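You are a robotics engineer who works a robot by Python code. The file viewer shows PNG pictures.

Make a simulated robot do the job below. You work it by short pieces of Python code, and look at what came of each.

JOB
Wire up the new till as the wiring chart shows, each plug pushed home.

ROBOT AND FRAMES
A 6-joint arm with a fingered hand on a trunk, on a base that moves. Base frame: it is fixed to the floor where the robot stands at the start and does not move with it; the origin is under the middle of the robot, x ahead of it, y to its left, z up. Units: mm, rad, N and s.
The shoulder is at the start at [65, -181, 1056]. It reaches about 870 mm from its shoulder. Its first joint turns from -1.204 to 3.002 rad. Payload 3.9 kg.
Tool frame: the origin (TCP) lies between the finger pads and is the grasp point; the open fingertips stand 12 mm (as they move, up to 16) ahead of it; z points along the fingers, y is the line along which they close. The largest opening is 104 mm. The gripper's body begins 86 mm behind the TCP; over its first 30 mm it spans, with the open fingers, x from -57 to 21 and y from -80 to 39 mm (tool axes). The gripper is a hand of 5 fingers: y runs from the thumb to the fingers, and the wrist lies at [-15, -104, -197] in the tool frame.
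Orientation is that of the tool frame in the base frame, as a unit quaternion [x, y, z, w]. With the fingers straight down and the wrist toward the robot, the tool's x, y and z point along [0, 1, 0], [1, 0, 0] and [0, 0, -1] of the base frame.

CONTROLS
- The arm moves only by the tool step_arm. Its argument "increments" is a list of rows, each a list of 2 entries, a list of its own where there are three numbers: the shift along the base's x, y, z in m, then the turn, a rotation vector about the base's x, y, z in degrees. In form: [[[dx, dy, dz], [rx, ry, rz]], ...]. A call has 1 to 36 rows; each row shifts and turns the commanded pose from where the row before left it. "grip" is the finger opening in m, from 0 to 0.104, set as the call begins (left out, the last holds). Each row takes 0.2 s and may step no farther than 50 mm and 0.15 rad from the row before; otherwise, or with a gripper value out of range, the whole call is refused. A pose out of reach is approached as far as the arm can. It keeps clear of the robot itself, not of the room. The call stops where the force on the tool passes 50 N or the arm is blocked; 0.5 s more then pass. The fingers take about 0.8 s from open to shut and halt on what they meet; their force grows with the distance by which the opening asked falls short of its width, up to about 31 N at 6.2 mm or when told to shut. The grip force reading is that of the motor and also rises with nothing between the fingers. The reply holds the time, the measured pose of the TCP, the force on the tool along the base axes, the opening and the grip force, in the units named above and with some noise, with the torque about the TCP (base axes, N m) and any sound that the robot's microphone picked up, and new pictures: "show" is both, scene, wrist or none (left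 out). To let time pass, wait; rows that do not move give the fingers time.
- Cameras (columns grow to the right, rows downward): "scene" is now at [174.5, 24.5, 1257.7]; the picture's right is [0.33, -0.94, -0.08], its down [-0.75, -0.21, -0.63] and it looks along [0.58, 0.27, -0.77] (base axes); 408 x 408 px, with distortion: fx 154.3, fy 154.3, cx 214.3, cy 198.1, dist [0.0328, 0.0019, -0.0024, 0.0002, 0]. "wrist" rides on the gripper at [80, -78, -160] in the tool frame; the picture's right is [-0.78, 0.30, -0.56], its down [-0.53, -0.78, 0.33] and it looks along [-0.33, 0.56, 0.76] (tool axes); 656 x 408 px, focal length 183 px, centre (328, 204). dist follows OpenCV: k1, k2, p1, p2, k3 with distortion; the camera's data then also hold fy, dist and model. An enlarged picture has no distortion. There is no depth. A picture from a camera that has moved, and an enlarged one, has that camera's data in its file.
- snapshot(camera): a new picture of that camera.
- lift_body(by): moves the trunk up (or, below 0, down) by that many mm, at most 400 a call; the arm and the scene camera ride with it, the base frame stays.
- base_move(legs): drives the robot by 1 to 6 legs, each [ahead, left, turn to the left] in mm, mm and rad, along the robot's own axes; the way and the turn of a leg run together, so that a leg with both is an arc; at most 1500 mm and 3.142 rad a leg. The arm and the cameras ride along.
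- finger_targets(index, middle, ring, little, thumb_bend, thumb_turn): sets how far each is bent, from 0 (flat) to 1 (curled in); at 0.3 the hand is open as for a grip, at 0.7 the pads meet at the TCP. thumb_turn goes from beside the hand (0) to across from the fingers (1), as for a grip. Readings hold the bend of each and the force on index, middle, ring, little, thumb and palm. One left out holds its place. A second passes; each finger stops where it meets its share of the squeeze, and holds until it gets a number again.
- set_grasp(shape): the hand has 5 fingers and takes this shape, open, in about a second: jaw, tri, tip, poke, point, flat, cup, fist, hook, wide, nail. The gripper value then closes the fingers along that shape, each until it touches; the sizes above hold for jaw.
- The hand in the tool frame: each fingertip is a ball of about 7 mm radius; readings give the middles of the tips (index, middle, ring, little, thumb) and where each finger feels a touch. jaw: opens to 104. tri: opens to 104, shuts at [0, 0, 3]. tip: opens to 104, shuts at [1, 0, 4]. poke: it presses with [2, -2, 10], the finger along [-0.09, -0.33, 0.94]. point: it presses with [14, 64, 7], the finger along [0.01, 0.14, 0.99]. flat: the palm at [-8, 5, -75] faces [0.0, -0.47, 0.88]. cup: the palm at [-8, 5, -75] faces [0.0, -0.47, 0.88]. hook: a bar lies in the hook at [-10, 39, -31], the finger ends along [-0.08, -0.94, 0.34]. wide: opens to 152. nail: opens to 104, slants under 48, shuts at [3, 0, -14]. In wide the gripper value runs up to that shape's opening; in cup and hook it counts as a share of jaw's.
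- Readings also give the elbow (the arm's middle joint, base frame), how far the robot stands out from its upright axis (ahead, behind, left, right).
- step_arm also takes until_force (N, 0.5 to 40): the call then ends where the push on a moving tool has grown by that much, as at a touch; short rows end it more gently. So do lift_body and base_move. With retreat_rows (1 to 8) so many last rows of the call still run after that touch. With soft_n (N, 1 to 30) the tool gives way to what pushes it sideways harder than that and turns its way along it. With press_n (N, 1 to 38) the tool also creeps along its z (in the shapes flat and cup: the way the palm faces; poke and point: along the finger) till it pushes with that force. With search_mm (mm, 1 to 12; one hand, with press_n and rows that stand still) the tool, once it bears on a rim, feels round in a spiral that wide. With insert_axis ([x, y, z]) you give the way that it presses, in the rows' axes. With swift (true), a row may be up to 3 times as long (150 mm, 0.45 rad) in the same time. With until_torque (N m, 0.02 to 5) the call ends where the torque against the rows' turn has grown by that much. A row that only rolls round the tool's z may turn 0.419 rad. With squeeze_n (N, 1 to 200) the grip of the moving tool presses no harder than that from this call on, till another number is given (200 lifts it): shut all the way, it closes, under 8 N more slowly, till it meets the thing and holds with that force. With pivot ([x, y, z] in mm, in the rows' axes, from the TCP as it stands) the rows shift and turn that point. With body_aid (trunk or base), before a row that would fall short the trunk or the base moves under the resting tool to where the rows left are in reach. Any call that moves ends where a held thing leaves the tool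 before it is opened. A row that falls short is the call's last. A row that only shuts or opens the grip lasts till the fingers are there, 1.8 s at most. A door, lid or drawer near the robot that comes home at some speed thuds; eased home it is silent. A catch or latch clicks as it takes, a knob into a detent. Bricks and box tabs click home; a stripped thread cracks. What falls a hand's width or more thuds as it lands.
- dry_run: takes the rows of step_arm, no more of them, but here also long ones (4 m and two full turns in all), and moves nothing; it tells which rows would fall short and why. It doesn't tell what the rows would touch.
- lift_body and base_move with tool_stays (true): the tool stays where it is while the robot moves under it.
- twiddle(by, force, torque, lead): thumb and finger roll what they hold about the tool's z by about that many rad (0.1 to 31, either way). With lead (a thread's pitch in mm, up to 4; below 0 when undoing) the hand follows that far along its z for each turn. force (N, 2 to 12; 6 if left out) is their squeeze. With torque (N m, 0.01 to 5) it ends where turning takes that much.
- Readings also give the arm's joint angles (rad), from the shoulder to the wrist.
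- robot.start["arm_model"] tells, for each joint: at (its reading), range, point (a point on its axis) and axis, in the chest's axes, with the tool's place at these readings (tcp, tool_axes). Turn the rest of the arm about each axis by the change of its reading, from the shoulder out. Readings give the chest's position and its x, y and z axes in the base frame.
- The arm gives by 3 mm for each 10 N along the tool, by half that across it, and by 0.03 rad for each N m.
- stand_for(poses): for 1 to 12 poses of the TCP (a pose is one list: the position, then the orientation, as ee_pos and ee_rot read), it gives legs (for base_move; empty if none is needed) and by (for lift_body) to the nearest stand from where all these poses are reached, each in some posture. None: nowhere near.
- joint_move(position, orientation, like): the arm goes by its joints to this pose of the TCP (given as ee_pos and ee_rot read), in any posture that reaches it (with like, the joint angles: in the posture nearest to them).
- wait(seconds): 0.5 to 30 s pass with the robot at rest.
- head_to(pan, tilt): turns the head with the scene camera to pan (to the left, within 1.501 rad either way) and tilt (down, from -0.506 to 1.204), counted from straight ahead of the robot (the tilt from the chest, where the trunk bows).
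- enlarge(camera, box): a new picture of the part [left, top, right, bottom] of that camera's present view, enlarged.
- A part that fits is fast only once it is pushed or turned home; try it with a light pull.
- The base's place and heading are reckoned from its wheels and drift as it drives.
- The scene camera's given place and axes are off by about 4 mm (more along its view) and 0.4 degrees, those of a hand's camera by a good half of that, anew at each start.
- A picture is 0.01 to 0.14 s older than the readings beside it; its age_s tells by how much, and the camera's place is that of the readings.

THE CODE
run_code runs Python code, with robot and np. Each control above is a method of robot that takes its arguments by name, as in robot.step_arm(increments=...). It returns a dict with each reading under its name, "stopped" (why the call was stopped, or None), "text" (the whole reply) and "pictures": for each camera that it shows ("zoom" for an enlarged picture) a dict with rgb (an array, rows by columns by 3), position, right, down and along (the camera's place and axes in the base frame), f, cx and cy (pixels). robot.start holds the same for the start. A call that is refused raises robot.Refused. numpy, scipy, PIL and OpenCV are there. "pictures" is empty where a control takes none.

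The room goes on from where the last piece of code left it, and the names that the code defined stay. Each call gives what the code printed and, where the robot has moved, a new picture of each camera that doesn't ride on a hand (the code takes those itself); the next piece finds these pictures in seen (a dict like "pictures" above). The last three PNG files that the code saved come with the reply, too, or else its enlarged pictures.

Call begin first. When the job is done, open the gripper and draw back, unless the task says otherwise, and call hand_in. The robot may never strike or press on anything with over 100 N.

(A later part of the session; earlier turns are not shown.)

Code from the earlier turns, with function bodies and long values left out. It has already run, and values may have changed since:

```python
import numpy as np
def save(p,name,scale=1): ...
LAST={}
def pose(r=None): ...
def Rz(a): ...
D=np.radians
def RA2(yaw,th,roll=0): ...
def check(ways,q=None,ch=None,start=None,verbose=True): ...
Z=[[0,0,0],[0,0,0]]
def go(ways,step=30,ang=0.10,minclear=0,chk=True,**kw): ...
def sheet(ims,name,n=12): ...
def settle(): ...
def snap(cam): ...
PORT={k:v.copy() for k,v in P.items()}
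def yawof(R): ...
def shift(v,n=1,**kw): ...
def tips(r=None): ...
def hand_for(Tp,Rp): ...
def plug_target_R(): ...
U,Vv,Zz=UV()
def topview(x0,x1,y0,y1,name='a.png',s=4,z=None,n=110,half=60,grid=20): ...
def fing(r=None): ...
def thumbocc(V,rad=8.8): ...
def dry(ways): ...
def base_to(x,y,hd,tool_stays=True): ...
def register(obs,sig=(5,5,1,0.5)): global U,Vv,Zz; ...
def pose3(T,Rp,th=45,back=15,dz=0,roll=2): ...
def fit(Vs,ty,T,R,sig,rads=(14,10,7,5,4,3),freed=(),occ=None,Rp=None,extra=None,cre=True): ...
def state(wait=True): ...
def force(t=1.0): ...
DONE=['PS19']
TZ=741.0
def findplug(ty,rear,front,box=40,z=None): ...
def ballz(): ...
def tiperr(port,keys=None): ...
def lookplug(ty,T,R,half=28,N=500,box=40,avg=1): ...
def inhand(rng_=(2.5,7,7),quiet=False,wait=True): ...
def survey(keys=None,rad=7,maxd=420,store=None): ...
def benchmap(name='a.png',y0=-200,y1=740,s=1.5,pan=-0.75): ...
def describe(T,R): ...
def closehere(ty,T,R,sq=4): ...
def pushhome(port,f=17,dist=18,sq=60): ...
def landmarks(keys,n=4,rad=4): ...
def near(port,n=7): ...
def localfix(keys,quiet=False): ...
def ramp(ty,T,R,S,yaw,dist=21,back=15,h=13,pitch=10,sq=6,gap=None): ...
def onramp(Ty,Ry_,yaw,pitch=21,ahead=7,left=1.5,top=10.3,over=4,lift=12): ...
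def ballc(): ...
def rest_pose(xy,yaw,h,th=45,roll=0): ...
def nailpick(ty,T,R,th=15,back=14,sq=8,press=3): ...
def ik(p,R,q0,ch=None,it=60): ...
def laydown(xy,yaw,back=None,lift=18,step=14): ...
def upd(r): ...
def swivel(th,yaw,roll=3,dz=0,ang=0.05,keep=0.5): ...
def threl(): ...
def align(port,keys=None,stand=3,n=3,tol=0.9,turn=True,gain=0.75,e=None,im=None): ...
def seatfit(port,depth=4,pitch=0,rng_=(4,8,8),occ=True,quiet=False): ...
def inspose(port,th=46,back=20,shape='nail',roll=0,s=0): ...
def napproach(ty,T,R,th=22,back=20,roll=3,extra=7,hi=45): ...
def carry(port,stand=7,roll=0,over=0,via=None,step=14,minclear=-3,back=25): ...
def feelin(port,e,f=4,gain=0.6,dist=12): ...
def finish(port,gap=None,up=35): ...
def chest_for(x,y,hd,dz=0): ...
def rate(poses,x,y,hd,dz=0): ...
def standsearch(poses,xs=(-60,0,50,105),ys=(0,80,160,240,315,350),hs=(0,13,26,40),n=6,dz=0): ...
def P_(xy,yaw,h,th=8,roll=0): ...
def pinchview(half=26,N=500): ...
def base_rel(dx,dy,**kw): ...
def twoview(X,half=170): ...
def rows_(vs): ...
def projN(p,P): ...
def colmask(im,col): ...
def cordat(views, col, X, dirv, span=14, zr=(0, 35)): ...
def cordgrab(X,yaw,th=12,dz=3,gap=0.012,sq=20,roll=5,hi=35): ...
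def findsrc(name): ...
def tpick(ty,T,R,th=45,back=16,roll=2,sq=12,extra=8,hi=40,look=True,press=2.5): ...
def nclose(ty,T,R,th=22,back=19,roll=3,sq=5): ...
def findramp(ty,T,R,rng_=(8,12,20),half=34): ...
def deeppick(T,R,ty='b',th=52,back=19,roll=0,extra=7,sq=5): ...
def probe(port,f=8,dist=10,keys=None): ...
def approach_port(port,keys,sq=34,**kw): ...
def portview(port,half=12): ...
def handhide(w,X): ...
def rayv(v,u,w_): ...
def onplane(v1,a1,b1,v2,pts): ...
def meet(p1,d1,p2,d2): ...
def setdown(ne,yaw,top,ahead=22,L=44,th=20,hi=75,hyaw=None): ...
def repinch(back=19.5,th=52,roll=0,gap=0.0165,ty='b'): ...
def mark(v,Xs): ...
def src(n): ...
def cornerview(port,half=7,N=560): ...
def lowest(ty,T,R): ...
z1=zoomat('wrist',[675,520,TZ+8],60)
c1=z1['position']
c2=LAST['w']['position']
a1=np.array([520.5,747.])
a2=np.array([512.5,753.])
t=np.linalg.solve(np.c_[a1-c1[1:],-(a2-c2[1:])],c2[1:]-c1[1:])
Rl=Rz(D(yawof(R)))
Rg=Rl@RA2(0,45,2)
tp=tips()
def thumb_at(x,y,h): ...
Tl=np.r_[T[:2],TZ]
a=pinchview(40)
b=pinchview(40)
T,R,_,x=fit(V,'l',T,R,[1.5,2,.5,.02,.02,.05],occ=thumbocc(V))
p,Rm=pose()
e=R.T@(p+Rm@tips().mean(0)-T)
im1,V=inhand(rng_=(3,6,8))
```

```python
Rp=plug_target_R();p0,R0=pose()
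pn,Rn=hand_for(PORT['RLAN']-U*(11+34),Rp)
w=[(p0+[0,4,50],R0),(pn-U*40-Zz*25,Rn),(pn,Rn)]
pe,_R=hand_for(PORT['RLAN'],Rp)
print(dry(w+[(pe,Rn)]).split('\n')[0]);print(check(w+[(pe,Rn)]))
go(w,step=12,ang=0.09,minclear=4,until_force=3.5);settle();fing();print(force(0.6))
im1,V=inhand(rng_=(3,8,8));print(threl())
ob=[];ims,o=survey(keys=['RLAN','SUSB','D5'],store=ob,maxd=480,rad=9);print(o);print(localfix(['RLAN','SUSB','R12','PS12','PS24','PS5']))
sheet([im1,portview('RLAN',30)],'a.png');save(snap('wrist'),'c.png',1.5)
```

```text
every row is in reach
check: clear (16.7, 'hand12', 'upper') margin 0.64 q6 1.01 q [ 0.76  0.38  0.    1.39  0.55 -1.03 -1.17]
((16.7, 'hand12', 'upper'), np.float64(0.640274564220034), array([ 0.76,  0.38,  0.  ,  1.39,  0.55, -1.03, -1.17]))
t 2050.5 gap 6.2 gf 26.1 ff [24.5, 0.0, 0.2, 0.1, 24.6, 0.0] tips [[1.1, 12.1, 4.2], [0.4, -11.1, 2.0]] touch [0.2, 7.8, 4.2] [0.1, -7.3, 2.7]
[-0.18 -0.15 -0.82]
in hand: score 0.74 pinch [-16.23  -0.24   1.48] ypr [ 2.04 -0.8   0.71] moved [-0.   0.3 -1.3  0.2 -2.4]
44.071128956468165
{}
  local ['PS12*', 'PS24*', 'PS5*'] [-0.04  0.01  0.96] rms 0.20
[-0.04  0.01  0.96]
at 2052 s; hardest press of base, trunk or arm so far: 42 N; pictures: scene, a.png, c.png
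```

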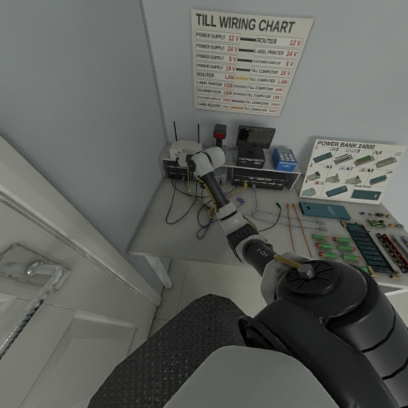

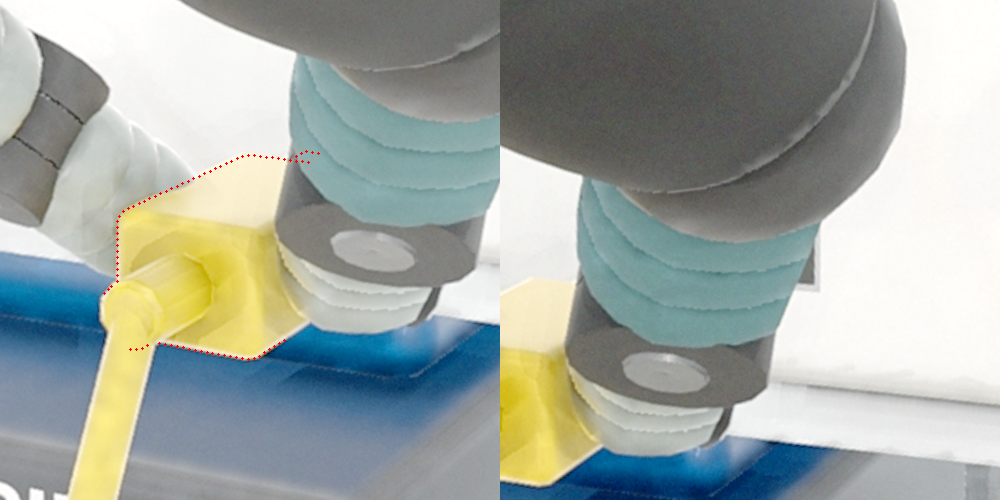

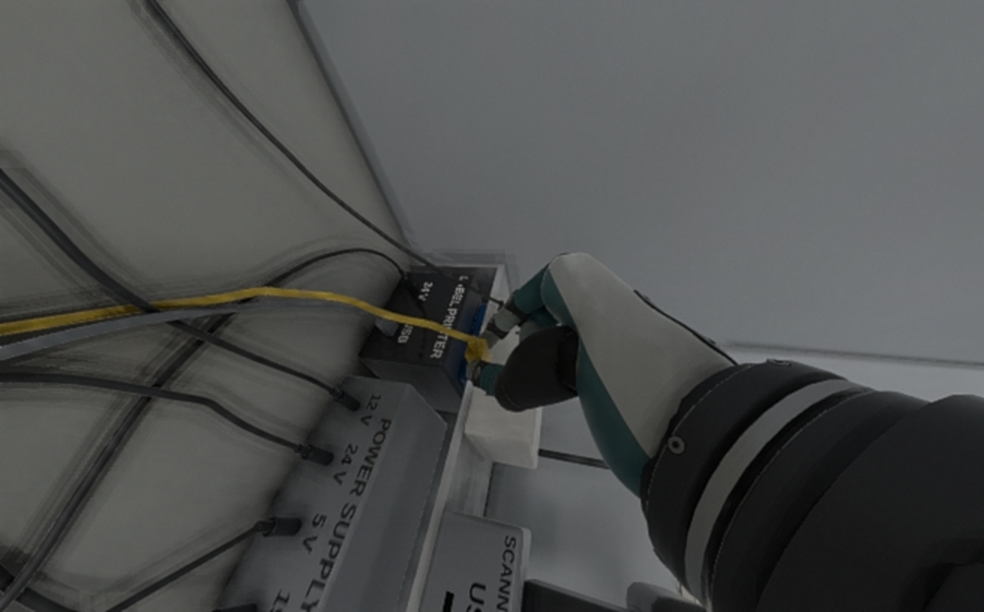

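```python
K=['PS12','PS24','PS5','SUSB','PUSB']
carry('RLAN',stand=7,step=10,minclear=4)
im1,e=tiperr('RLAN',K);print('threl',threl())
im2,e=align('RLAN',keys=K,e=e,im=im1);fing()
im3,e=feelin('RLAN',e,f=4,gain=0.6);fing()
sheet([im3]+cornerview('RLAN',half=10,N=500),'a.png')
```

```text
t 2053.4 gap 6.2 gf 26.3 ff [24.5, 0.1, 0.1, 0.0, 24.6, 0.0] tips [[1.1, 12.1, 4.2], [0.4, -11.1, 2.0]] touch [1.1, 8.1, 3.7] [-0.6, -6.8, 3.3]
in hand: score 0.73 pinch [-15.93  -0.19   1.31] ypr [ 3.67 -0.62  0.62] moved [ 0.4 -0.1 -0.2  2.6 -1.8]
  local ['PS12*', 'PS24*', 'PS5*'] [-0.44 -0.06  0.21] rms 0.13
  tip error [-7.75 -0.64 -1.1 ]
threl 43.74041252836979
in hand: score 0.76 pinch [-16.04  -0.12   1.09] ypr [ 3.88  0.04 -0.66] moved [ 0.3 -0.3  0.4  1.1 -1.9]
  local ['PS12*', 'PS24*', 'PS5*'] [-0.09 -0.57  0.29] rms 0.33
  tip error [-1.66  0.42  0.63]
t 2055.7 gap 6.2 gf 26.0 ff [24.5, 0.1, 0.0, 0.0, 24.6, 0.1] tips [[1.1, 12.1, 4.2], [0.4, -11.1, 2.0]] touch [2.0, 7.8, 3.6] [-0.4, -7.3, 3.1]
  >> 2059.1 stopped in row 10: the force on the tool changed by as much as was asked; the commanded po {}
  moved [ 2.49  0.2  -0.6 ] -> depth by hand 0.8 force [ 0.19  0.49 -0.17] base [-0.25 -0.13 -0.51]
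in hand: score 0.75 pinch [-16.03  -0.18   1.14] ypr [ 4.08  0.13 -1.08] moved [ 0.1  0.1 -0.5  0.1 -1.7]
  local ['PS12*', 'PS24*', 'P24*', 'PS5*'] [-1.32 -0.02  0.21] rms 0.34
  tip error [2.06 0.21 0.02]
t 2060.2 gap 6.2 gf 25.6 ff [24.6, 0.1, 0.1, 0.1, 24.7, 0.0] tips [[1.1, 12.1, 4.2], [0.4, -11.1, 2.0]] touch [1.0, 8.4, 4.3] [0.3, -6.5, 2.6]
at 2060 s; hardest press of base, trunk or arm so far: 42 N; pictures: scene, a.png
```

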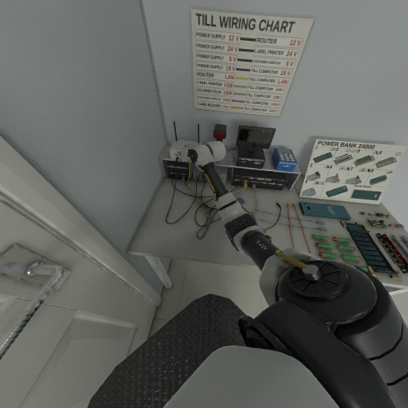

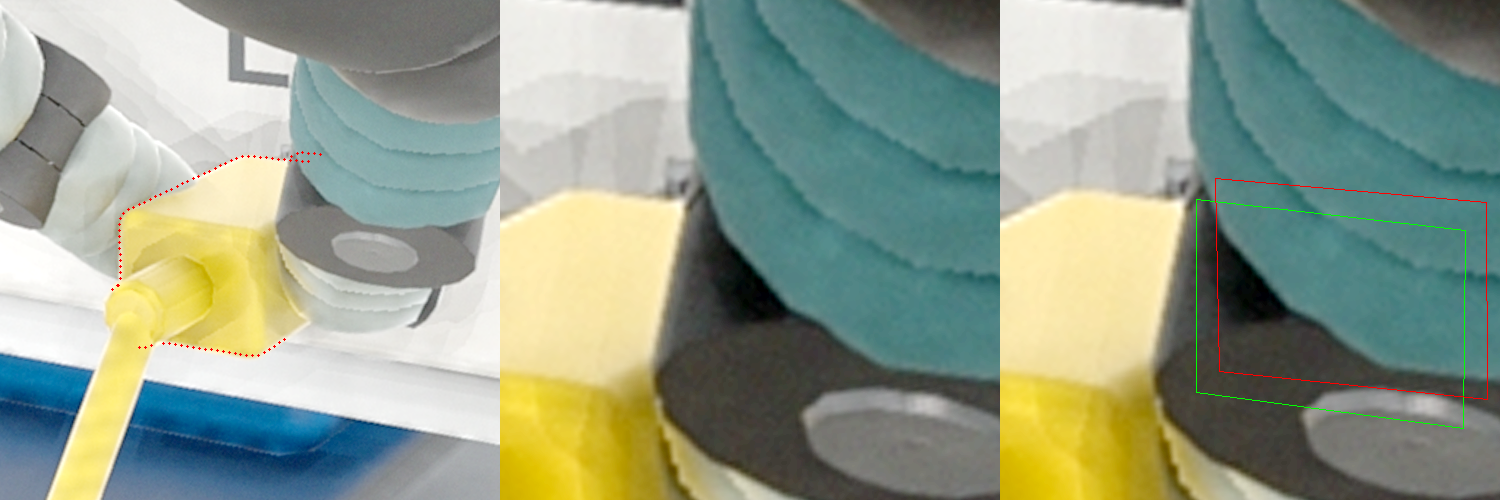

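```python
im2,e=probe('RLAN',f=7,dist=10,keys=K);ims=[im2]
if e[0]>3:
    ok,im,e=pushhome('RLAN',f=18,dist=20,sq=34);print(ok);ims.append(im)
    if ok: ims+=finish('RLAN')
sheet(ims,'a.png');print(DONE)
```

```text
>> 2061.8 stopped in row 5: the force on the tool changed by as much as was asked; the commanded pos {}
moved [ 1.96  0.53 -0.37] [-1.3  -0.65 -1.06]
in hand: score 0.72 pinch [-15.81  -0.17   1.43] ypr [ 3.36  1.38 -0.7 ] moved [-0.2  0.1  1.2 -0.5 -0.3]
  local ['PS12*', 'PS24*', 'PS5*'] [-1.08 -0.05 -0.74] rms 0.16
  tip error [ 3.52  0.42 -0.16]
t 2062.9 gap 6.2 gf 26.6 ff [24.4, 0.1, 0.1, 0.0, 25.4, 0.1] tips [[1.1, 12.1, 4.2], [0.4, -11.1, 2.0]] touch [1.3, 8.0, 3.5] [-0.3, -6.4, 2.9]
t 2063.3 gap 6.6 gf 30.7 ff [27.9, 0.0, 0.0, 0.0, 29.0, 0.1] tips [[1.1, 12.1, 4.2], [0.4, -11.1, 2.0]] touch [0.8, 7.9, 4.6] [0.2, -6.0, 3.2]
  >> 2067.7 stopped in row 20: the force on the tool changed by as much as was asked; the commanded po {'heard': 'snap'}
F [-7.9, -2.6, 0.3]
t 2067.7 gap 6.5 gf 30.5 ff [29.7, 0.0, 0.1, 0.0, 31.8, 0.0] tips [[1.1, 12.1, 4.2], [1.2, -11.1, 3.3]] touch [1.2, 9.3, 3.8] [1.9, -6.5, 2.5]
in hand: score 0.72 pinch [-14.94  -0.35   0.76] ypr [ 2.14  0.17 -0.52] moved [-0.6  0.5 -1.6 -1.3 -0.4]
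  local ['PS12*', 'PS24*', 'P24*', 'PS5*'] [-1.73 -0.04 -0.17] rms 0.69
  tip error [11.38  0.07 -0.04]
  force [-8.18 -1.91  0.06]
True
unloaded [ 0.78  1.51 -0.13]
['PS19', 'PS24', 'P24', 'PS12', 'T19', 'TLAN', 'TU1', 'PS5', 'PUSB', 'R12', 'RLAN']
at 2075 s; hardest press of base, trunk or arm so far: 42 N; pictures: scene, a.png
```

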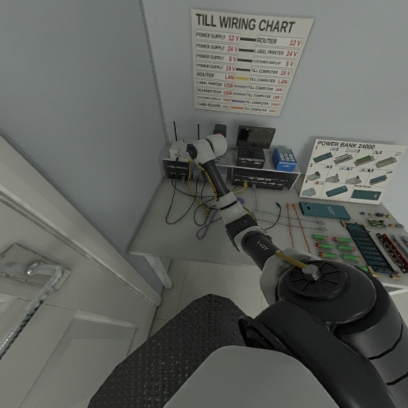

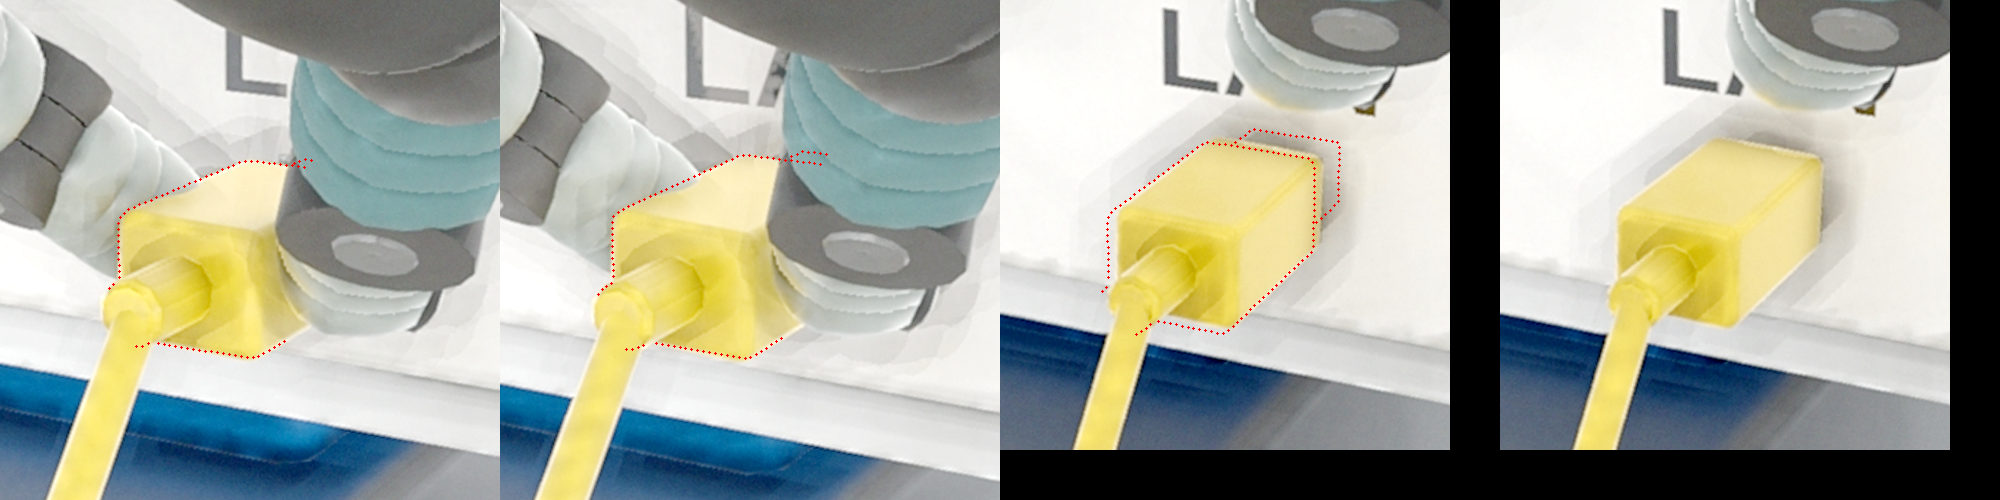

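```python
p,Rm=pose();w=[(p+[-50,-10,10],Rm),P_((660,480),15,200,th=32,roll=3)]
print(dry(w).split('\n')[0]);go(w,minclear=5,step=25)
base_rel(-5,-80);base_to(45,150,38,tool_stays=False);_=state();print(LAST['ee_pos'])
w=[P_((640,330),10,200,th=32,roll=3)];print(dry(w).split('\n')[0]);go(w,minclear=5,step=25);settle();_=state()
ob=[];ims,o=survey(keys=[k for k in PORT if k not in DONE],store=ob,maxd=520,rad=12);print(o)
if len(ob)>=2: register(ob)
topview(380,880,100,620,'b.png',s=2.2,n=130,half=70,grid=50)
benchmap('a.png',pan=-0.55)
```

```text
every row is in reach
[41.3, 248.7, 0.777] [654.3, 398.3, 945.3] [0.5, -0.4, -0.5]
[47.7, 150.0, 0.676] [0.452, 0.737, 0.0, 2.1, 0.97, -1.401, -0.768] [413.7, -76.2, 932.3] [673.0, 231.4, 944.8]
[671.47, 231.05, 943.94]
every row is in reach
{'D5': array([-0.  , -2.21,  0.27])}
at 2085 s; hardest press of base, trunk or arm so far: 42 N; pictures: scene, b.png, a.png
```

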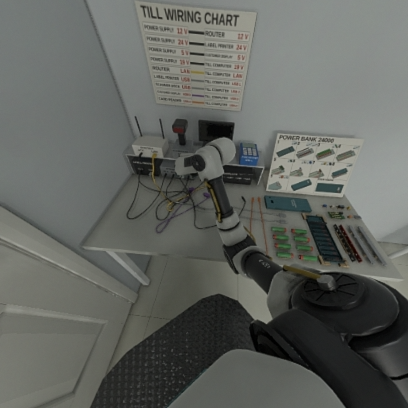

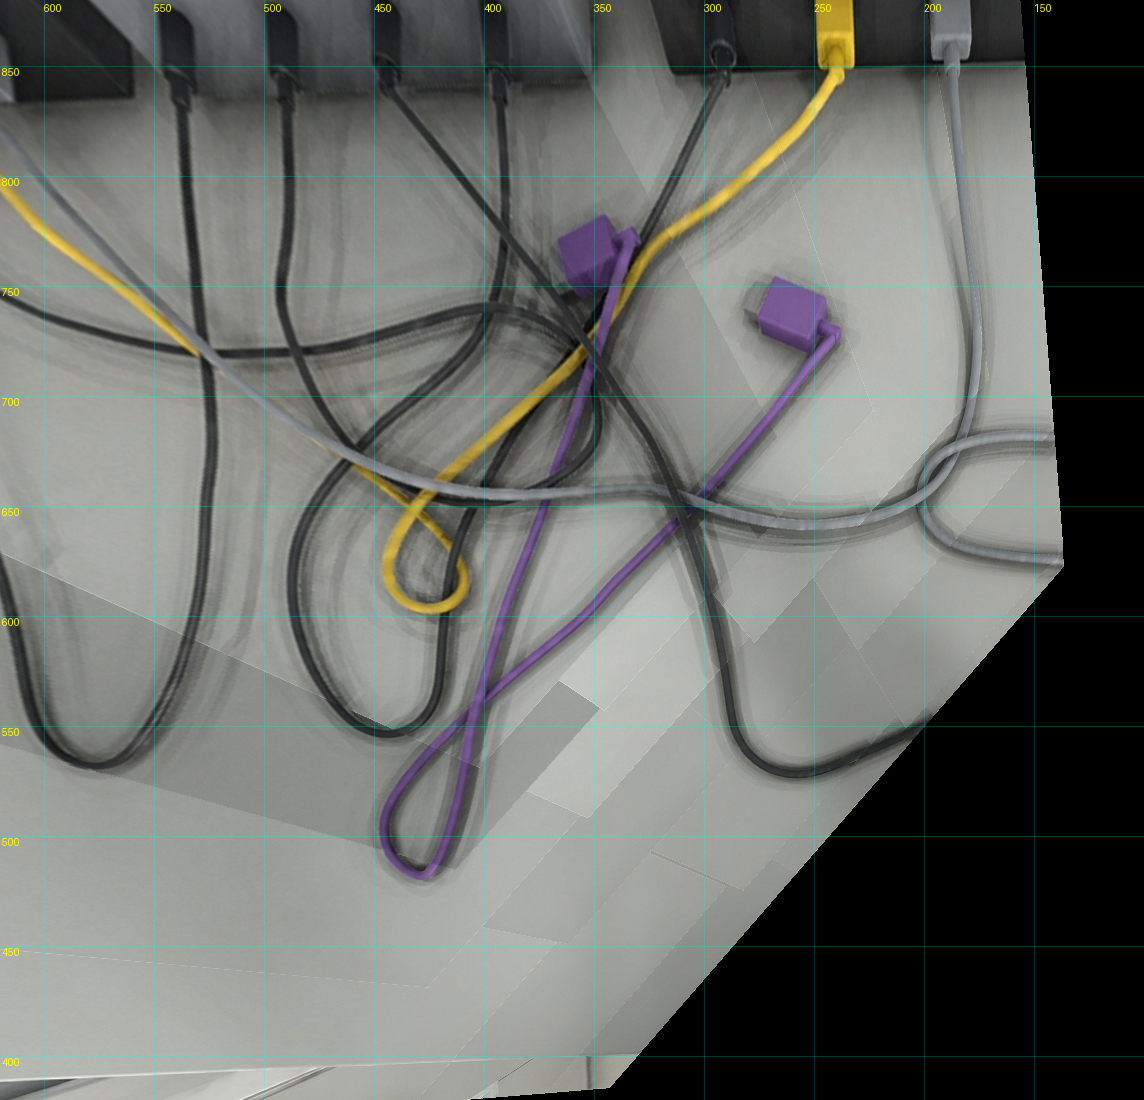

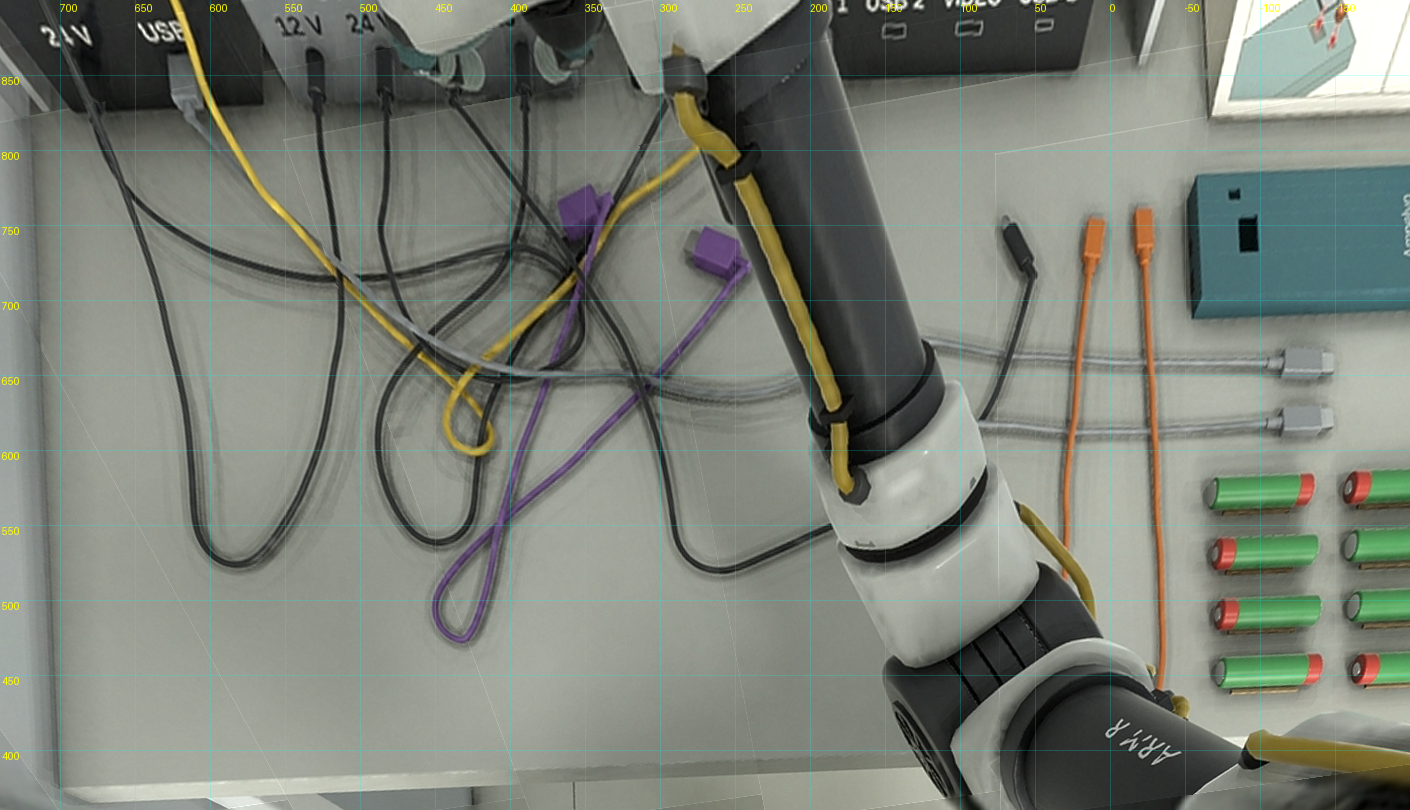

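```python
Tb,Rb,im=findplug('v',(733,245),(742,269));describe(Tb,Rb);sheet([im],'a.png')
pk=pose3(Tb,Rb,th=45,back=16,roll=2)
pl=pose3(np.array([728,135,TZ+5.2]),Rz(D(40)),th=45,back=16,roll=2)
for nm,ps in [('pick',[pk]),('place',[pl]),('both',[pk,pl])]:
    print(nm,rate(ps,48,150,38.7)[0]);o=standsearch(ps,xs=(20,50,80,105),ys=(-50,0,50,100,150),hs=(26,38,),n=0);print([(float(a),b,c,d) for a,b,c,d in o[:8]])
```

```text
plug [742.27 271.57 746.48] yaw 67.6 [ 2.43  1.28  0.05 -0.   -0.01 -0.03]
plug [742.27 271.57 746.48] ypr [67.63 -0.52 -0.02] axis height front/mid/rear [5.5, 5.3, 5.2]
pick -9
[]
[(0.36, 105, 100, 38), (0.36, 80, 100, 38), (0.35, 105, 150, 38), (0.32, 105, 50, 38), (0.32, 80, 150, 38), (0.24, 105, 150, 26), (0.22, 105, 0, 38), (0.15, 105, 100, 26)]
place 0.774498066246466
[]
[(0.81, 80, 100, 38), (0.78, 50, 150, 38), (0.77, 50, 100, 38), (0.75, 80, 150, 38), (0.73, 105, 100, 38), (0.73, 20, 100, 38), (0.72, 20, 150, 38), (0.68, 105, 50, 38)]
both -9
[]
[(0.36, 105, 100, 38), (0.36, 80, 100, 38), (0.35, 105, 150, 38), (0.32, 105, 50, 38), (0.32, 80, 150, 38), (0.24, 105, 150, 26), (0.22, 105, 0, 38), (0.15, 105, 100, 26)]
at 2085 s; hardest press of base, trunk or arm so far: 42 N; pictures: a.png
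```

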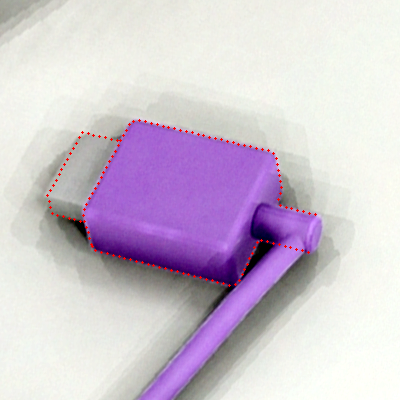

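```python
bx,by,h=LAST['robot x, y, heading'];base_rel(85-bx,105-by,until_force=8);_=state()
upd(robot.step_arm(increments=[Z],grip=0.029))
w=[(pk[0]+[-10,-15,75],pk[1])]
print(dry(w+[pk]).split('\n')[0]);print(check(w+[pk]))
go(w,minclear=5,step=20);settle();_=state()
T,R,im=findplug('v',(Tb-Rb[:,0]*25.8)[:2],Tb[:2]);describe(T,R);sheet([im],'a.png');save(snap('wrist'),'b.png',1.5)
```

```text
[85.0, 102.4, 0.67] [675.8, 284.6, 945.2] [-0.2, -1.0, -0.1]
every row is in reach
check: clear (11.4, 'hand8', 'table') margin 0.30 q6 1.43 q [ 0.83  0.44  0.    0.88  1.33 -1.65 -2.53]
((11.4, 'hand8', 'table'), np.float64(0.2998476206791021), array([ 0.83,  0.44,  0.  ,  0.88,  1.33, -1.65, -2.53]))
plug [741.91 273.18 746.15] yaw 67.5 [ 1.35  0.99 -0.15 -0.   -0.   -0.  ]
plug [741.91 273.18 746.15] ypr [67.5  -0.13 -0.05] axis height front/mid/rear [5.1, 5.1, 5.1]
at 2092 s; hardest press of base, trunk or arm so far: 42 N; pictures: scene, a.png, b.png
```

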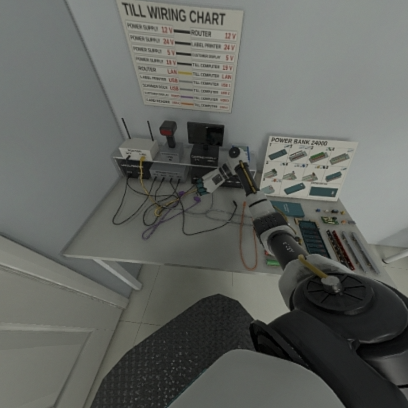

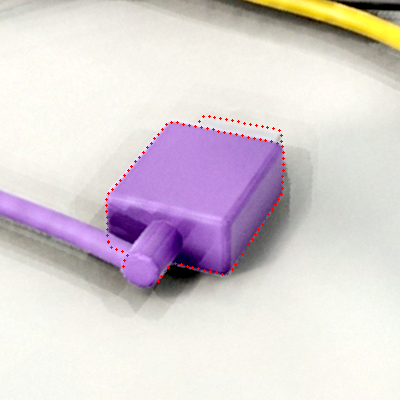

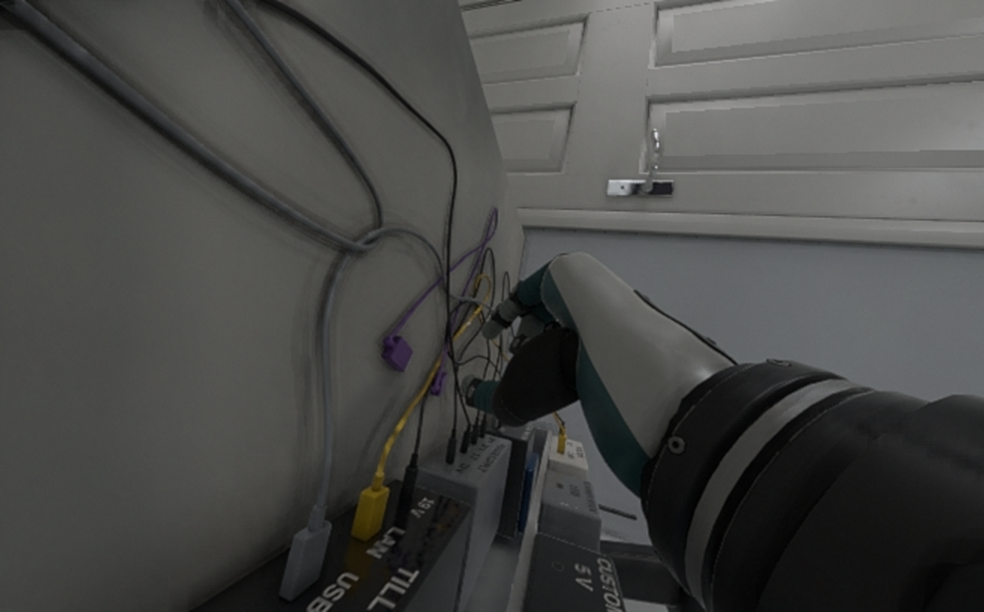

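```python
im0=tpick('v',T,R,th=45,back=16,roll=2,sq=14,press=3.5,hi=35)
shift([0,0,7],2,hold=1);upd(robot.step_arm(increments=[Z]*2,grip=0.0,squeeze_n=22));fing();im1,V=inhand(rng_=(3,6,8));print(threl())
sheet([im0,im1],'a.png')
```

```text
plug [741.34 273.6  747.79] ypr [68.08  0.02  0.5 ] axis height front/mid/rear [6.8, 6.8, 6.8]
  >> 2098.3 stopped in row 8: the force on the tool changed by as much as was asked; the commanded pos {}
t 2100.2 gap 15.7 gf 6.1 ff [6.3, 0.0, 0.1, 0.0, 6.8, 0.1] tips [[-0.3, 15.3, 3.1], [-0.9, -15.9, 2.7]] touch [0.1, 10.4, 4.7] [-1.2, -10.6, 3.4]
balls [8.4, 7.9]
t 2101.7 gap 15.8 gf 10.0 ff [8.9, 0.0, 0.0, 0.0, 8.8, 0.0] tips [[-0.3, 15.3, 3.1], [-0.5, -15.2, 2.6]] touch [-0.2, 10.8, 4.1] [-0.7, -9.2, 3.1]
in hand: score 0.69 pinch [-13.87  -0.13   1.86] ypr [66.05 -0.15 -0.33] moved [-1.3  0.9 -0.6 -2.5 -1.6]
44.69931355710576
at 2102 s; hardest press of base, trunk or arm so far: 42 N; pictures: scene, a.png
```

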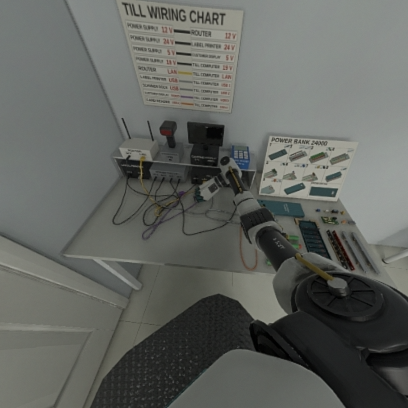

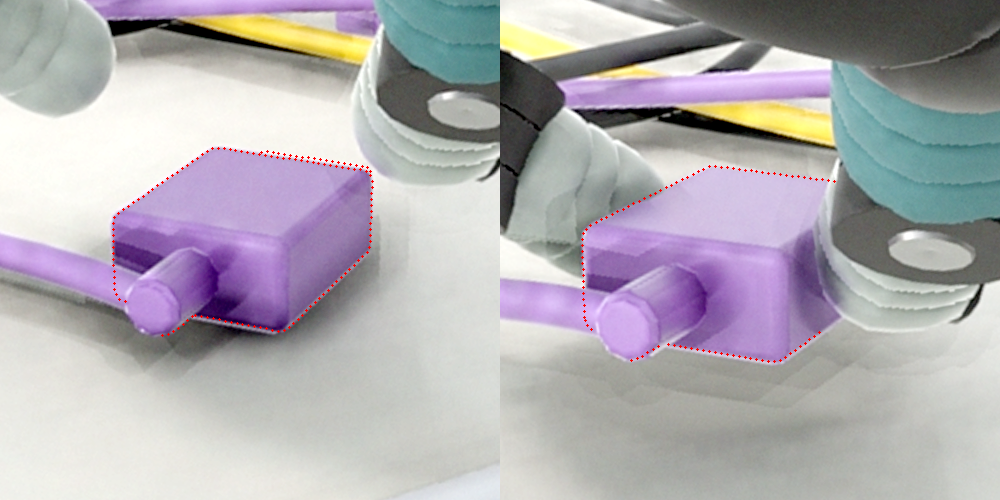

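```python
Rp=plug_target_R();p0,R0=pose()
pe=hand_for(PORT['TV'],Rp);pn=hand_for(PORT['TV']-U*45+Zz*8,Rp)
mid=hand_for(np.array([745,190,TZ+50.]),Rz(D(35)))
w=[(p0+[0,0,35],R0),mid,pn]
print(dry(w+[pe]).split('\n')[0]);print(check(w+[pe]))
for nm,ps in [('ins',[pe]),('all',[(p0,R0),mid,pn,pe])]:
    print(nm,rate(ps,85,102,38.4)[0]);o=standsearch(ps,xs=(20,50,80,105),ys=(-50,0,50,100),hs=(38,),n=0);print([(float(a),b,c,d) for a,b,c,d in o[:8]])
```

```text
every row is in reach
check: clear (12.2, 'hand11', 'lower') margin 0.30 q6 0.71 q [ 0.33  0.73  0.    1.47  1.1  -0.78 -1.44]
((12.2, 'hand11', 'lower'), np.float64(0.3039055470811771), array([ 0.33,  0.73,  0.  ,  1.47,  1.1 , -0.78, -1.44]))
ins 0.5314333283428027
[]
[(0.62, 20, 100, 38), (0.59, 50, 100, 38), (0.58, 105, 50, 38), (0.57, 80, 50, 38), (0.55, 80, 100, 38), (0.55, 50, 50, 38), (0.54, 20, 50, 38), (0.52, 105, 100, 38)]
all 0.3391715623712137
[]
[(0.35, 105, 100, 38), (0.34, 80, 100, 38), (0.33, 105, 50, 38), (0.26, 80, 50, 38), (0.23, 105, 0, 38)]
at 2102 s; hardest press of base, trunk or arm so far: 42 N; pictures: scene
```

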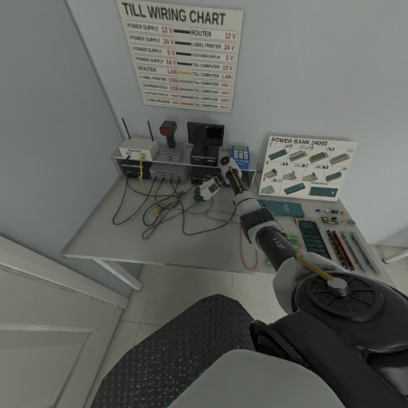

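```python
go(w,step=12,ang=0.09,minclear=4,until_force=3.5);settle();fing();print(force(0.6))
im1,V=inhand(rng_=(3,8,8));print(threl())
ob=[];ims,o=survey(keys=[k for k in PORT if k not in DONE],store=ob,maxd=520,rad=12);print(o)
if len(ob)>=2: register(ob)
sheet([im1,portview('TV',30)],'a.png');sheet(ims,'b.png');benchmap('c.png',y0=-200,y1=600,s=1.6,pan=-0.55)
```

```text
t 2112.2 gap 15.9 gf 10.1 ff [9.2, 0.0, 0.1, 0.0, 9.1, 0.0] tips [[0.9, 14.9, 4.1], [0.1, -16.4, 3.8]] touch [0.8, 11.7, 4.0] [-0.1, -9.7, 2.5]
[-0.52  0.55  0.13]
in hand: score 0.78 pinch [-12.51  -0.4    1.23] ypr [ 3.82 -0.19  0.7 ] moved [-0.1  1.2 -0.3 -0.5  1.1]
44.466863421477136
{'TC': array([-0.  ,  1.69,  1.09]), 'SUSB': array([-0.  ,  2.11,  2.06])}
register [-0.96  1.34  1.61 -0.18] rms 0.5120890446751794 2
at 2114 s; hardest press of base, trunk or arm so far: 42 N; pictures: scene, a.png, b.png, c.png
```

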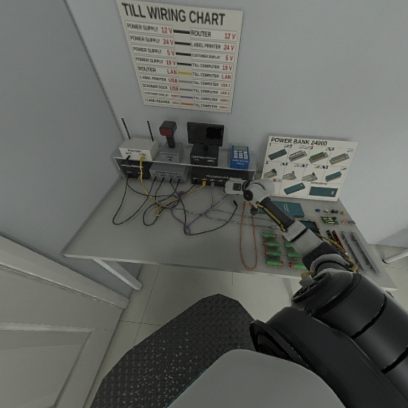

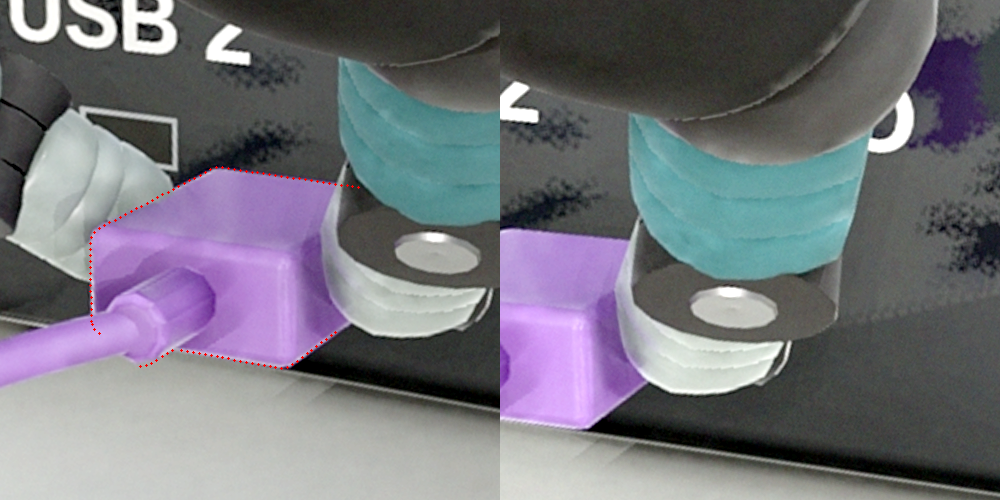

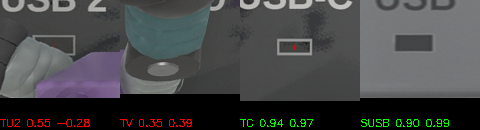

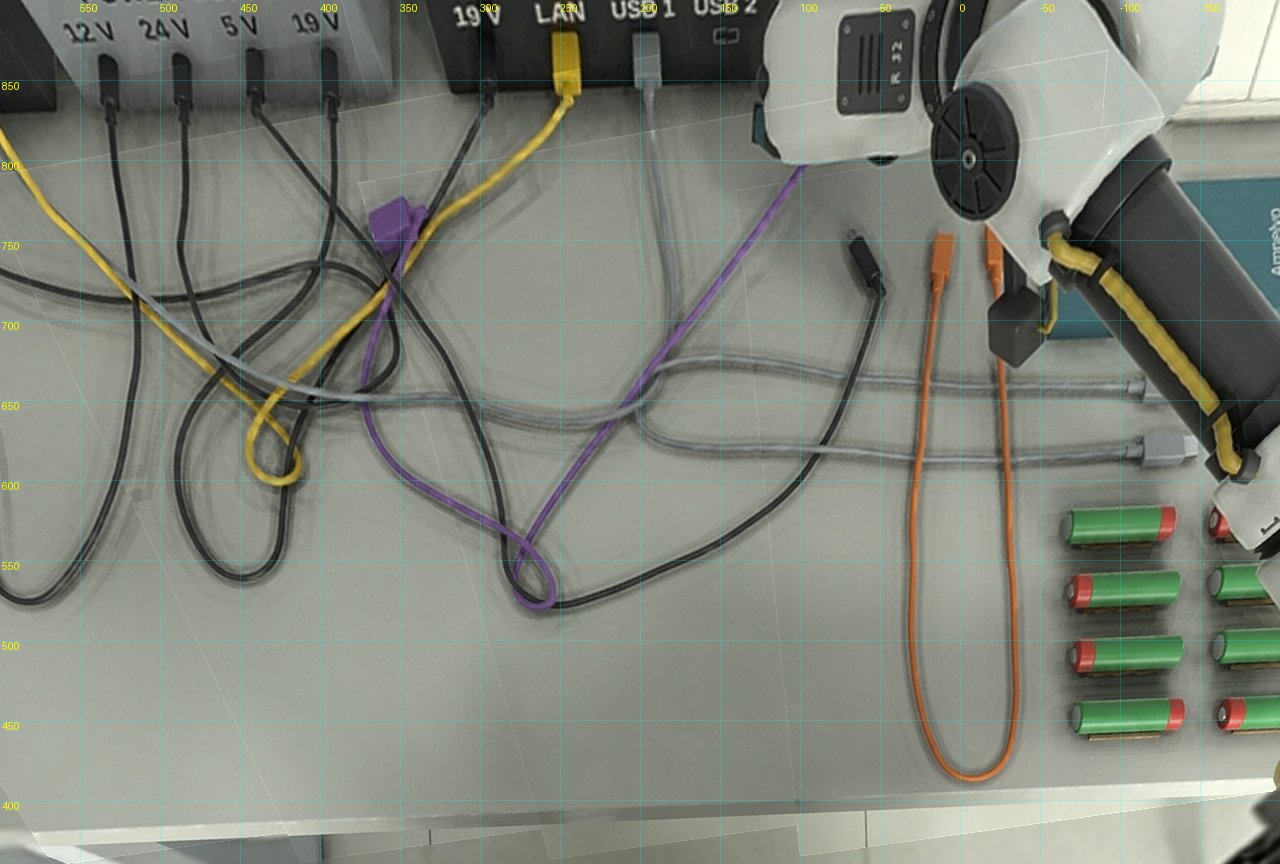

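```python
K=['TC','TU2','TU1','CR','DV']
carry('TV',stand=7,step=8,minclear=4)
im1,e=tiperr('TV',K);print('threl',threl())
im2,e=align('TV',keys=K,e=e,im=im1);fing()
im3,e=feelin('TV',e,f=4,gain=0.6);fing()
sheet([im3]+cornerview('TV',half=10,N=500),'a.png')
```

```text
t 2116.2 gap 15.8 gf 10.2 ff [9.2, 0.1, 0.0, 0.1, 9.1, 0.0] tips [[0.9, 14.9, 4.1], [-1.3, -16.3, 2.7]] touch [0.7, 11.1, 3.7] [-1.1, -9.5, 3.1]
in hand: score 0.85 pinch [-12.29  -0.1    1.56] ypr [ 3.56 -0.31 -2.17] moved [ 0.5 -0.4  0.   1.1 -1.5]
  local ['TC'] [ 0.02 -2.46  0.57] rms 0.05
  tip error [-6.89  0.74 -1.87]
threl 44.178310940168096
in hand: score 0.82 pinch [-12.58   0.02   1.05] ypr [1.99 0.19 1.17] moved [-0.3  0.2  0.6 -1.1  1.2]
  local ['TC'] [ 0.01 -1.32  0.13] rms 0.03
  tip error [-2.08  0.92 -0.99]
in hand: score 0.83 pinch [-12.5    0.06   1.02] ypr [1.93 0.   1.28] moved [ 0.  -0.   0.3  0.2 -0. ]
  local ['TC'] [-0.02 -1.58 -0.2 ] rms 0.03
  tip error [-3.78  0.25  0.24]
t 2119.9 gap 15.8 gf 9.7 ff [9.1, 0.0, 0.1, 0.0, 9.0, 0.0] tips [[0.9, 14.9, 4.1], [0.5, -16.1, 3.2]] touch [1.6, 11.5, 4.6] [-0.4, -10.1, 3.5]
  >> 2123.3 stopped in row 10: the force on the tool changed by as much as was asked; the commanded po {}
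  moved [ 5.36 -0.85  2.72] -> depth by hand 1.6 force [-2.68  0.79 -0.37] base [-0.18 -0.01  0.05]
in hand: score 0.79 pinch [-11.62  -0.4    1.75] ypr [1.08 4.7  3.42] moved [-0.8 -1.4  4.3 -2.1  1.8]
  local ['TC', 'TU1*', 'TLAN*', 'T19*'] [ 0.9  -1.44  0.98] rms 0.21
  tip error [-0.46 -1.14  0.68]
t 2124.4 gap 15.2 gf 22.1 ff [22.0, 0.0, 0.0, 0.1, 21.4, 0.0] tips [[-0.5, 13.4, 2.4], [0.1, -15.5, 3.2]] touch [0.0, 11.2, 3.0] [-0.2, -9.6, 2.8]
at 2124 s; hardest press of base, trunk or arm so far: 42 N; pictures: scene, a.png
```

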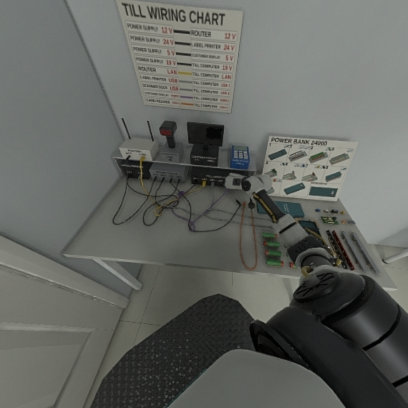

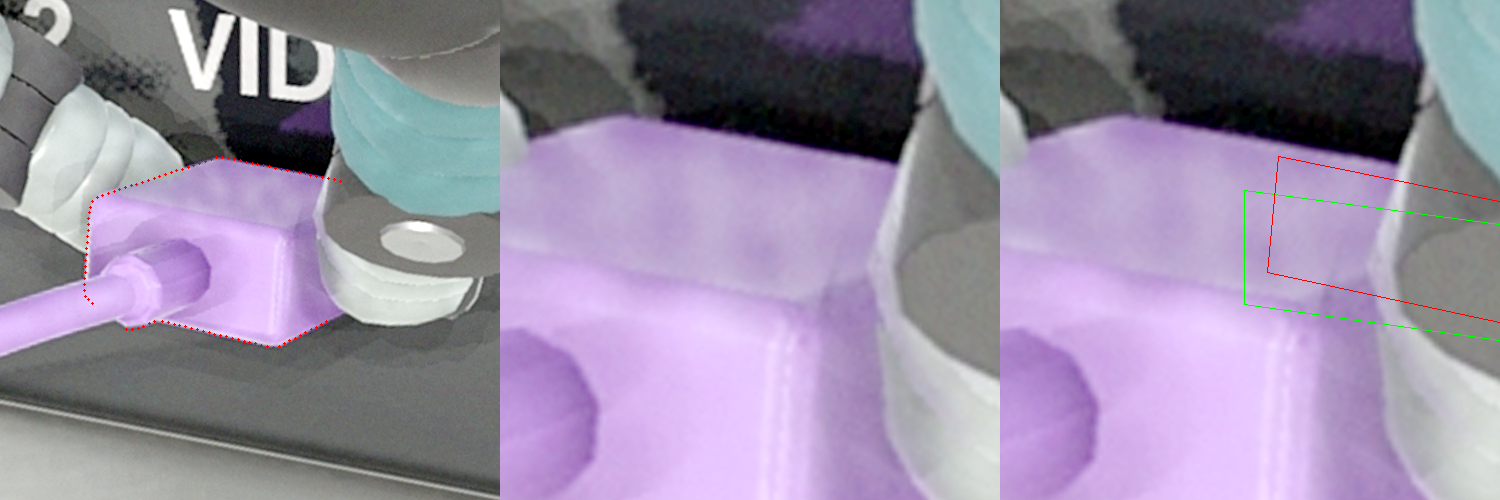

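```python
shift(-U*4,3,hold=1)
K=['TC','TU1','TLAN','T19']
im2,e=align('TV',keys=K,n=4,tol=0.7);fing()
im3,e=feelin('TV',e,f=4,gain=0.6);fing()
sheet([im2,im3],'a.png')
```

```text
in hand: score 0.82 pinch [-12.15   0.22   1.34] ypr [ 5.37  3.27 -1.16] moved [ 2.1 -0.  -0.9  4.1 -4.3]
  local ['TC', 'TU1*', 'TLAN*', 'T19*'] [ 0.97 -1.18 -0.51] rms 0.51
  tip error [-2.44  0.18  0.88]
in hand: score 0.84 pinch [-12.44   0.05   1.47] ypr [-0.25 -0.74  4.78] moved [-1.   1.  -0.2 -2.5  4.5]
  local ['TC', 'TU1*', 'TLAN*', 'T19*'] [ 0.73 -2.1   0.76] rms 0.49
  tip error [-3.59 -1.28 -0.63]
in hand: score 0.80 pinch [-11.75   0.26   0.97] ypr [ 1.63 -0.5  -1.58] moved [-0.2 -0.9 -0.3 -0.2 -1.6]
  local ['TC', 'TLAN*', 'T19*'] [ 0.18 -1.82  1.64] rms 0.59
  tip error [-2.74 -0.33  0.33]
t 2129.8 gap 15.6 gf 10.0 ff [9.5, 0.0, 0.0, 0.0, 9.3, 0.0] tips [[-0.5, 15.4, 4.3], [-0.5, -16.2, 3.7]] touch [0.1, 10.9, 4.1] [-1.5, -11.0, 3.4]
  >> 2132.7 stopped in row 7: the force on the tool changed by as much as was asked; the commanded pos {}
  moved [ 2.92  0.06 -2.43] -> depth by hand 0.2 force [-2.04 -1.03  0.52] base [-0.28  0.35 -0.27]
in hand: score 0.79 pinch [-11.86  -0.1    1.31] ypr [ 2.44 -1.81 -3.89] moved [-0.1  0.5 -0.7  1.  -1.9]
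  local ['TC', 'TLAN*', 'T19*'] [-0.01 -0.74 -0.61] rms 0.19
  tip error [-0.05 -0.86  0.63]
t 2133.8 gap 15.3 gf 10.3 ff [21.7, 0.0, 0.1, 0.0, 22.0, 0.0] tips [[0.2, 14.0, 4.5], [-0.4, -15.2, 2.1]] touch [1.6, 11.0, 3.2] [-0.5, -11.3, 3.0]
at 2134 s; hardest press of base, trunk or arm so far: 42 N; pictures: scene, a.png
```

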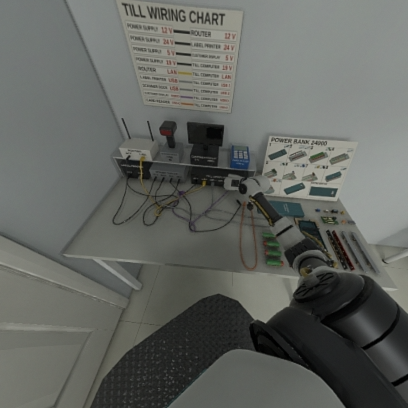

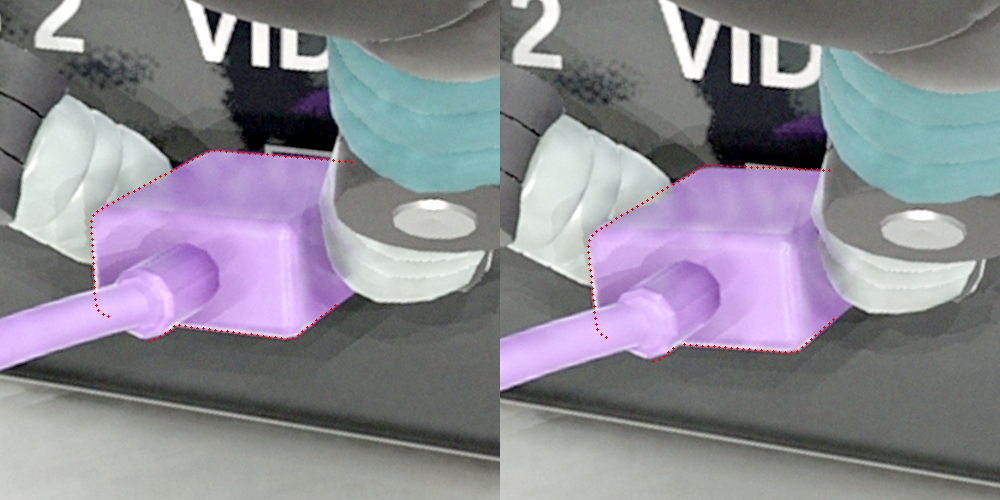

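```python
shift(-U*3.5,3);upd(robot.step_arm(increments=[Z]*5,grip=0.0,squeeze_n=34));fing()
for i in range(3): upd(robot.wait(seconds=0.5));fing()
im2,e=align('TV',keys=K,n=4,tol=0.7);fing()
sheet([im2]+cornerview('TV',half=10,N=500),'a.png')
```

```text
t 2136.0 gap 15.2 gf 13.7 ff [13.8, 0.0, 0.0, 0.0, 13.6, 0.1] tips [[1.2, 14.3, 3.9], [-1.8, -16.1, 2.9]] touch [-0.4, 9.3, 4.5] [-1.1, -10.4, 3.2]
t 2136.5 gap 15.2 gf 13.7 ff [13.9, 0.1, 0.1, 0.0, 13.7, 0.0] tips [[1.2, 14.3, 3.9], [-1.8, -16.1, 2.9]] touch [0.5, 10.4, 3.7] [-0.2, -10.3, 2.5]
t 2137.0 gap 15.2 gf 13.6 ff [13.8, 0.1, 0.0, 0.0, 13.7, 0.1] tips [[1.2, 14.3, 3.9], [-1.8, -16.1, 2.9]] touch [0.2, 9.9, 4.4] [-0.8, -11.2, 2.4]
t 2137.5 gap 15.2 gf 13.9 ff [14.0, 0.0, 0.0, 0.0, 13.7, 0.0] tips [[1.2, 14.3, 3.9], [-1.8, -16.1, 2.9]] touch [0.4, 9.9, 4.3] [-1.7, -11.1, 2.9]
in hand: score 0.79 pinch [-11.96   0.15   1.25] ypr [ 1.59 -1.15 -1.54] moved [ 0.4 -0.4  1.1 -0.6  1.7]
  local ['TC', 'TLAN*', 'T19*'] [-0.07 -0.61 -0.53] rms 0.65
  tip error [-4.1  -1.52  0.15]
in hand: score 0.83 pinch [-12.04   0.12   1.29] ypr [ 2.49 -0.53  0.05] moved [-0.  -0.   0.1 -0.3 -0.1]
  local ['TC', 'TLAN*', 'T19*'] [ 0.22 -1.09  0.09] rms 0.35
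  tip error [-2.73  0.01  0.01]
t 2139.5 gap 15.2 gf 14.1 ff [13.8, 0.0, 0.1, 0.1, 13.7, 0.1] tips [[1.2, 14.3, 3.9], [-1.8, -16.1, 2.9]] touch [0.4, 10.1, 4.5] [-1.3, -11.2, 3.3]
at 2140 s; hardest press of base, trunk or arm so far: 42 N; pictures: scene, a.png
```

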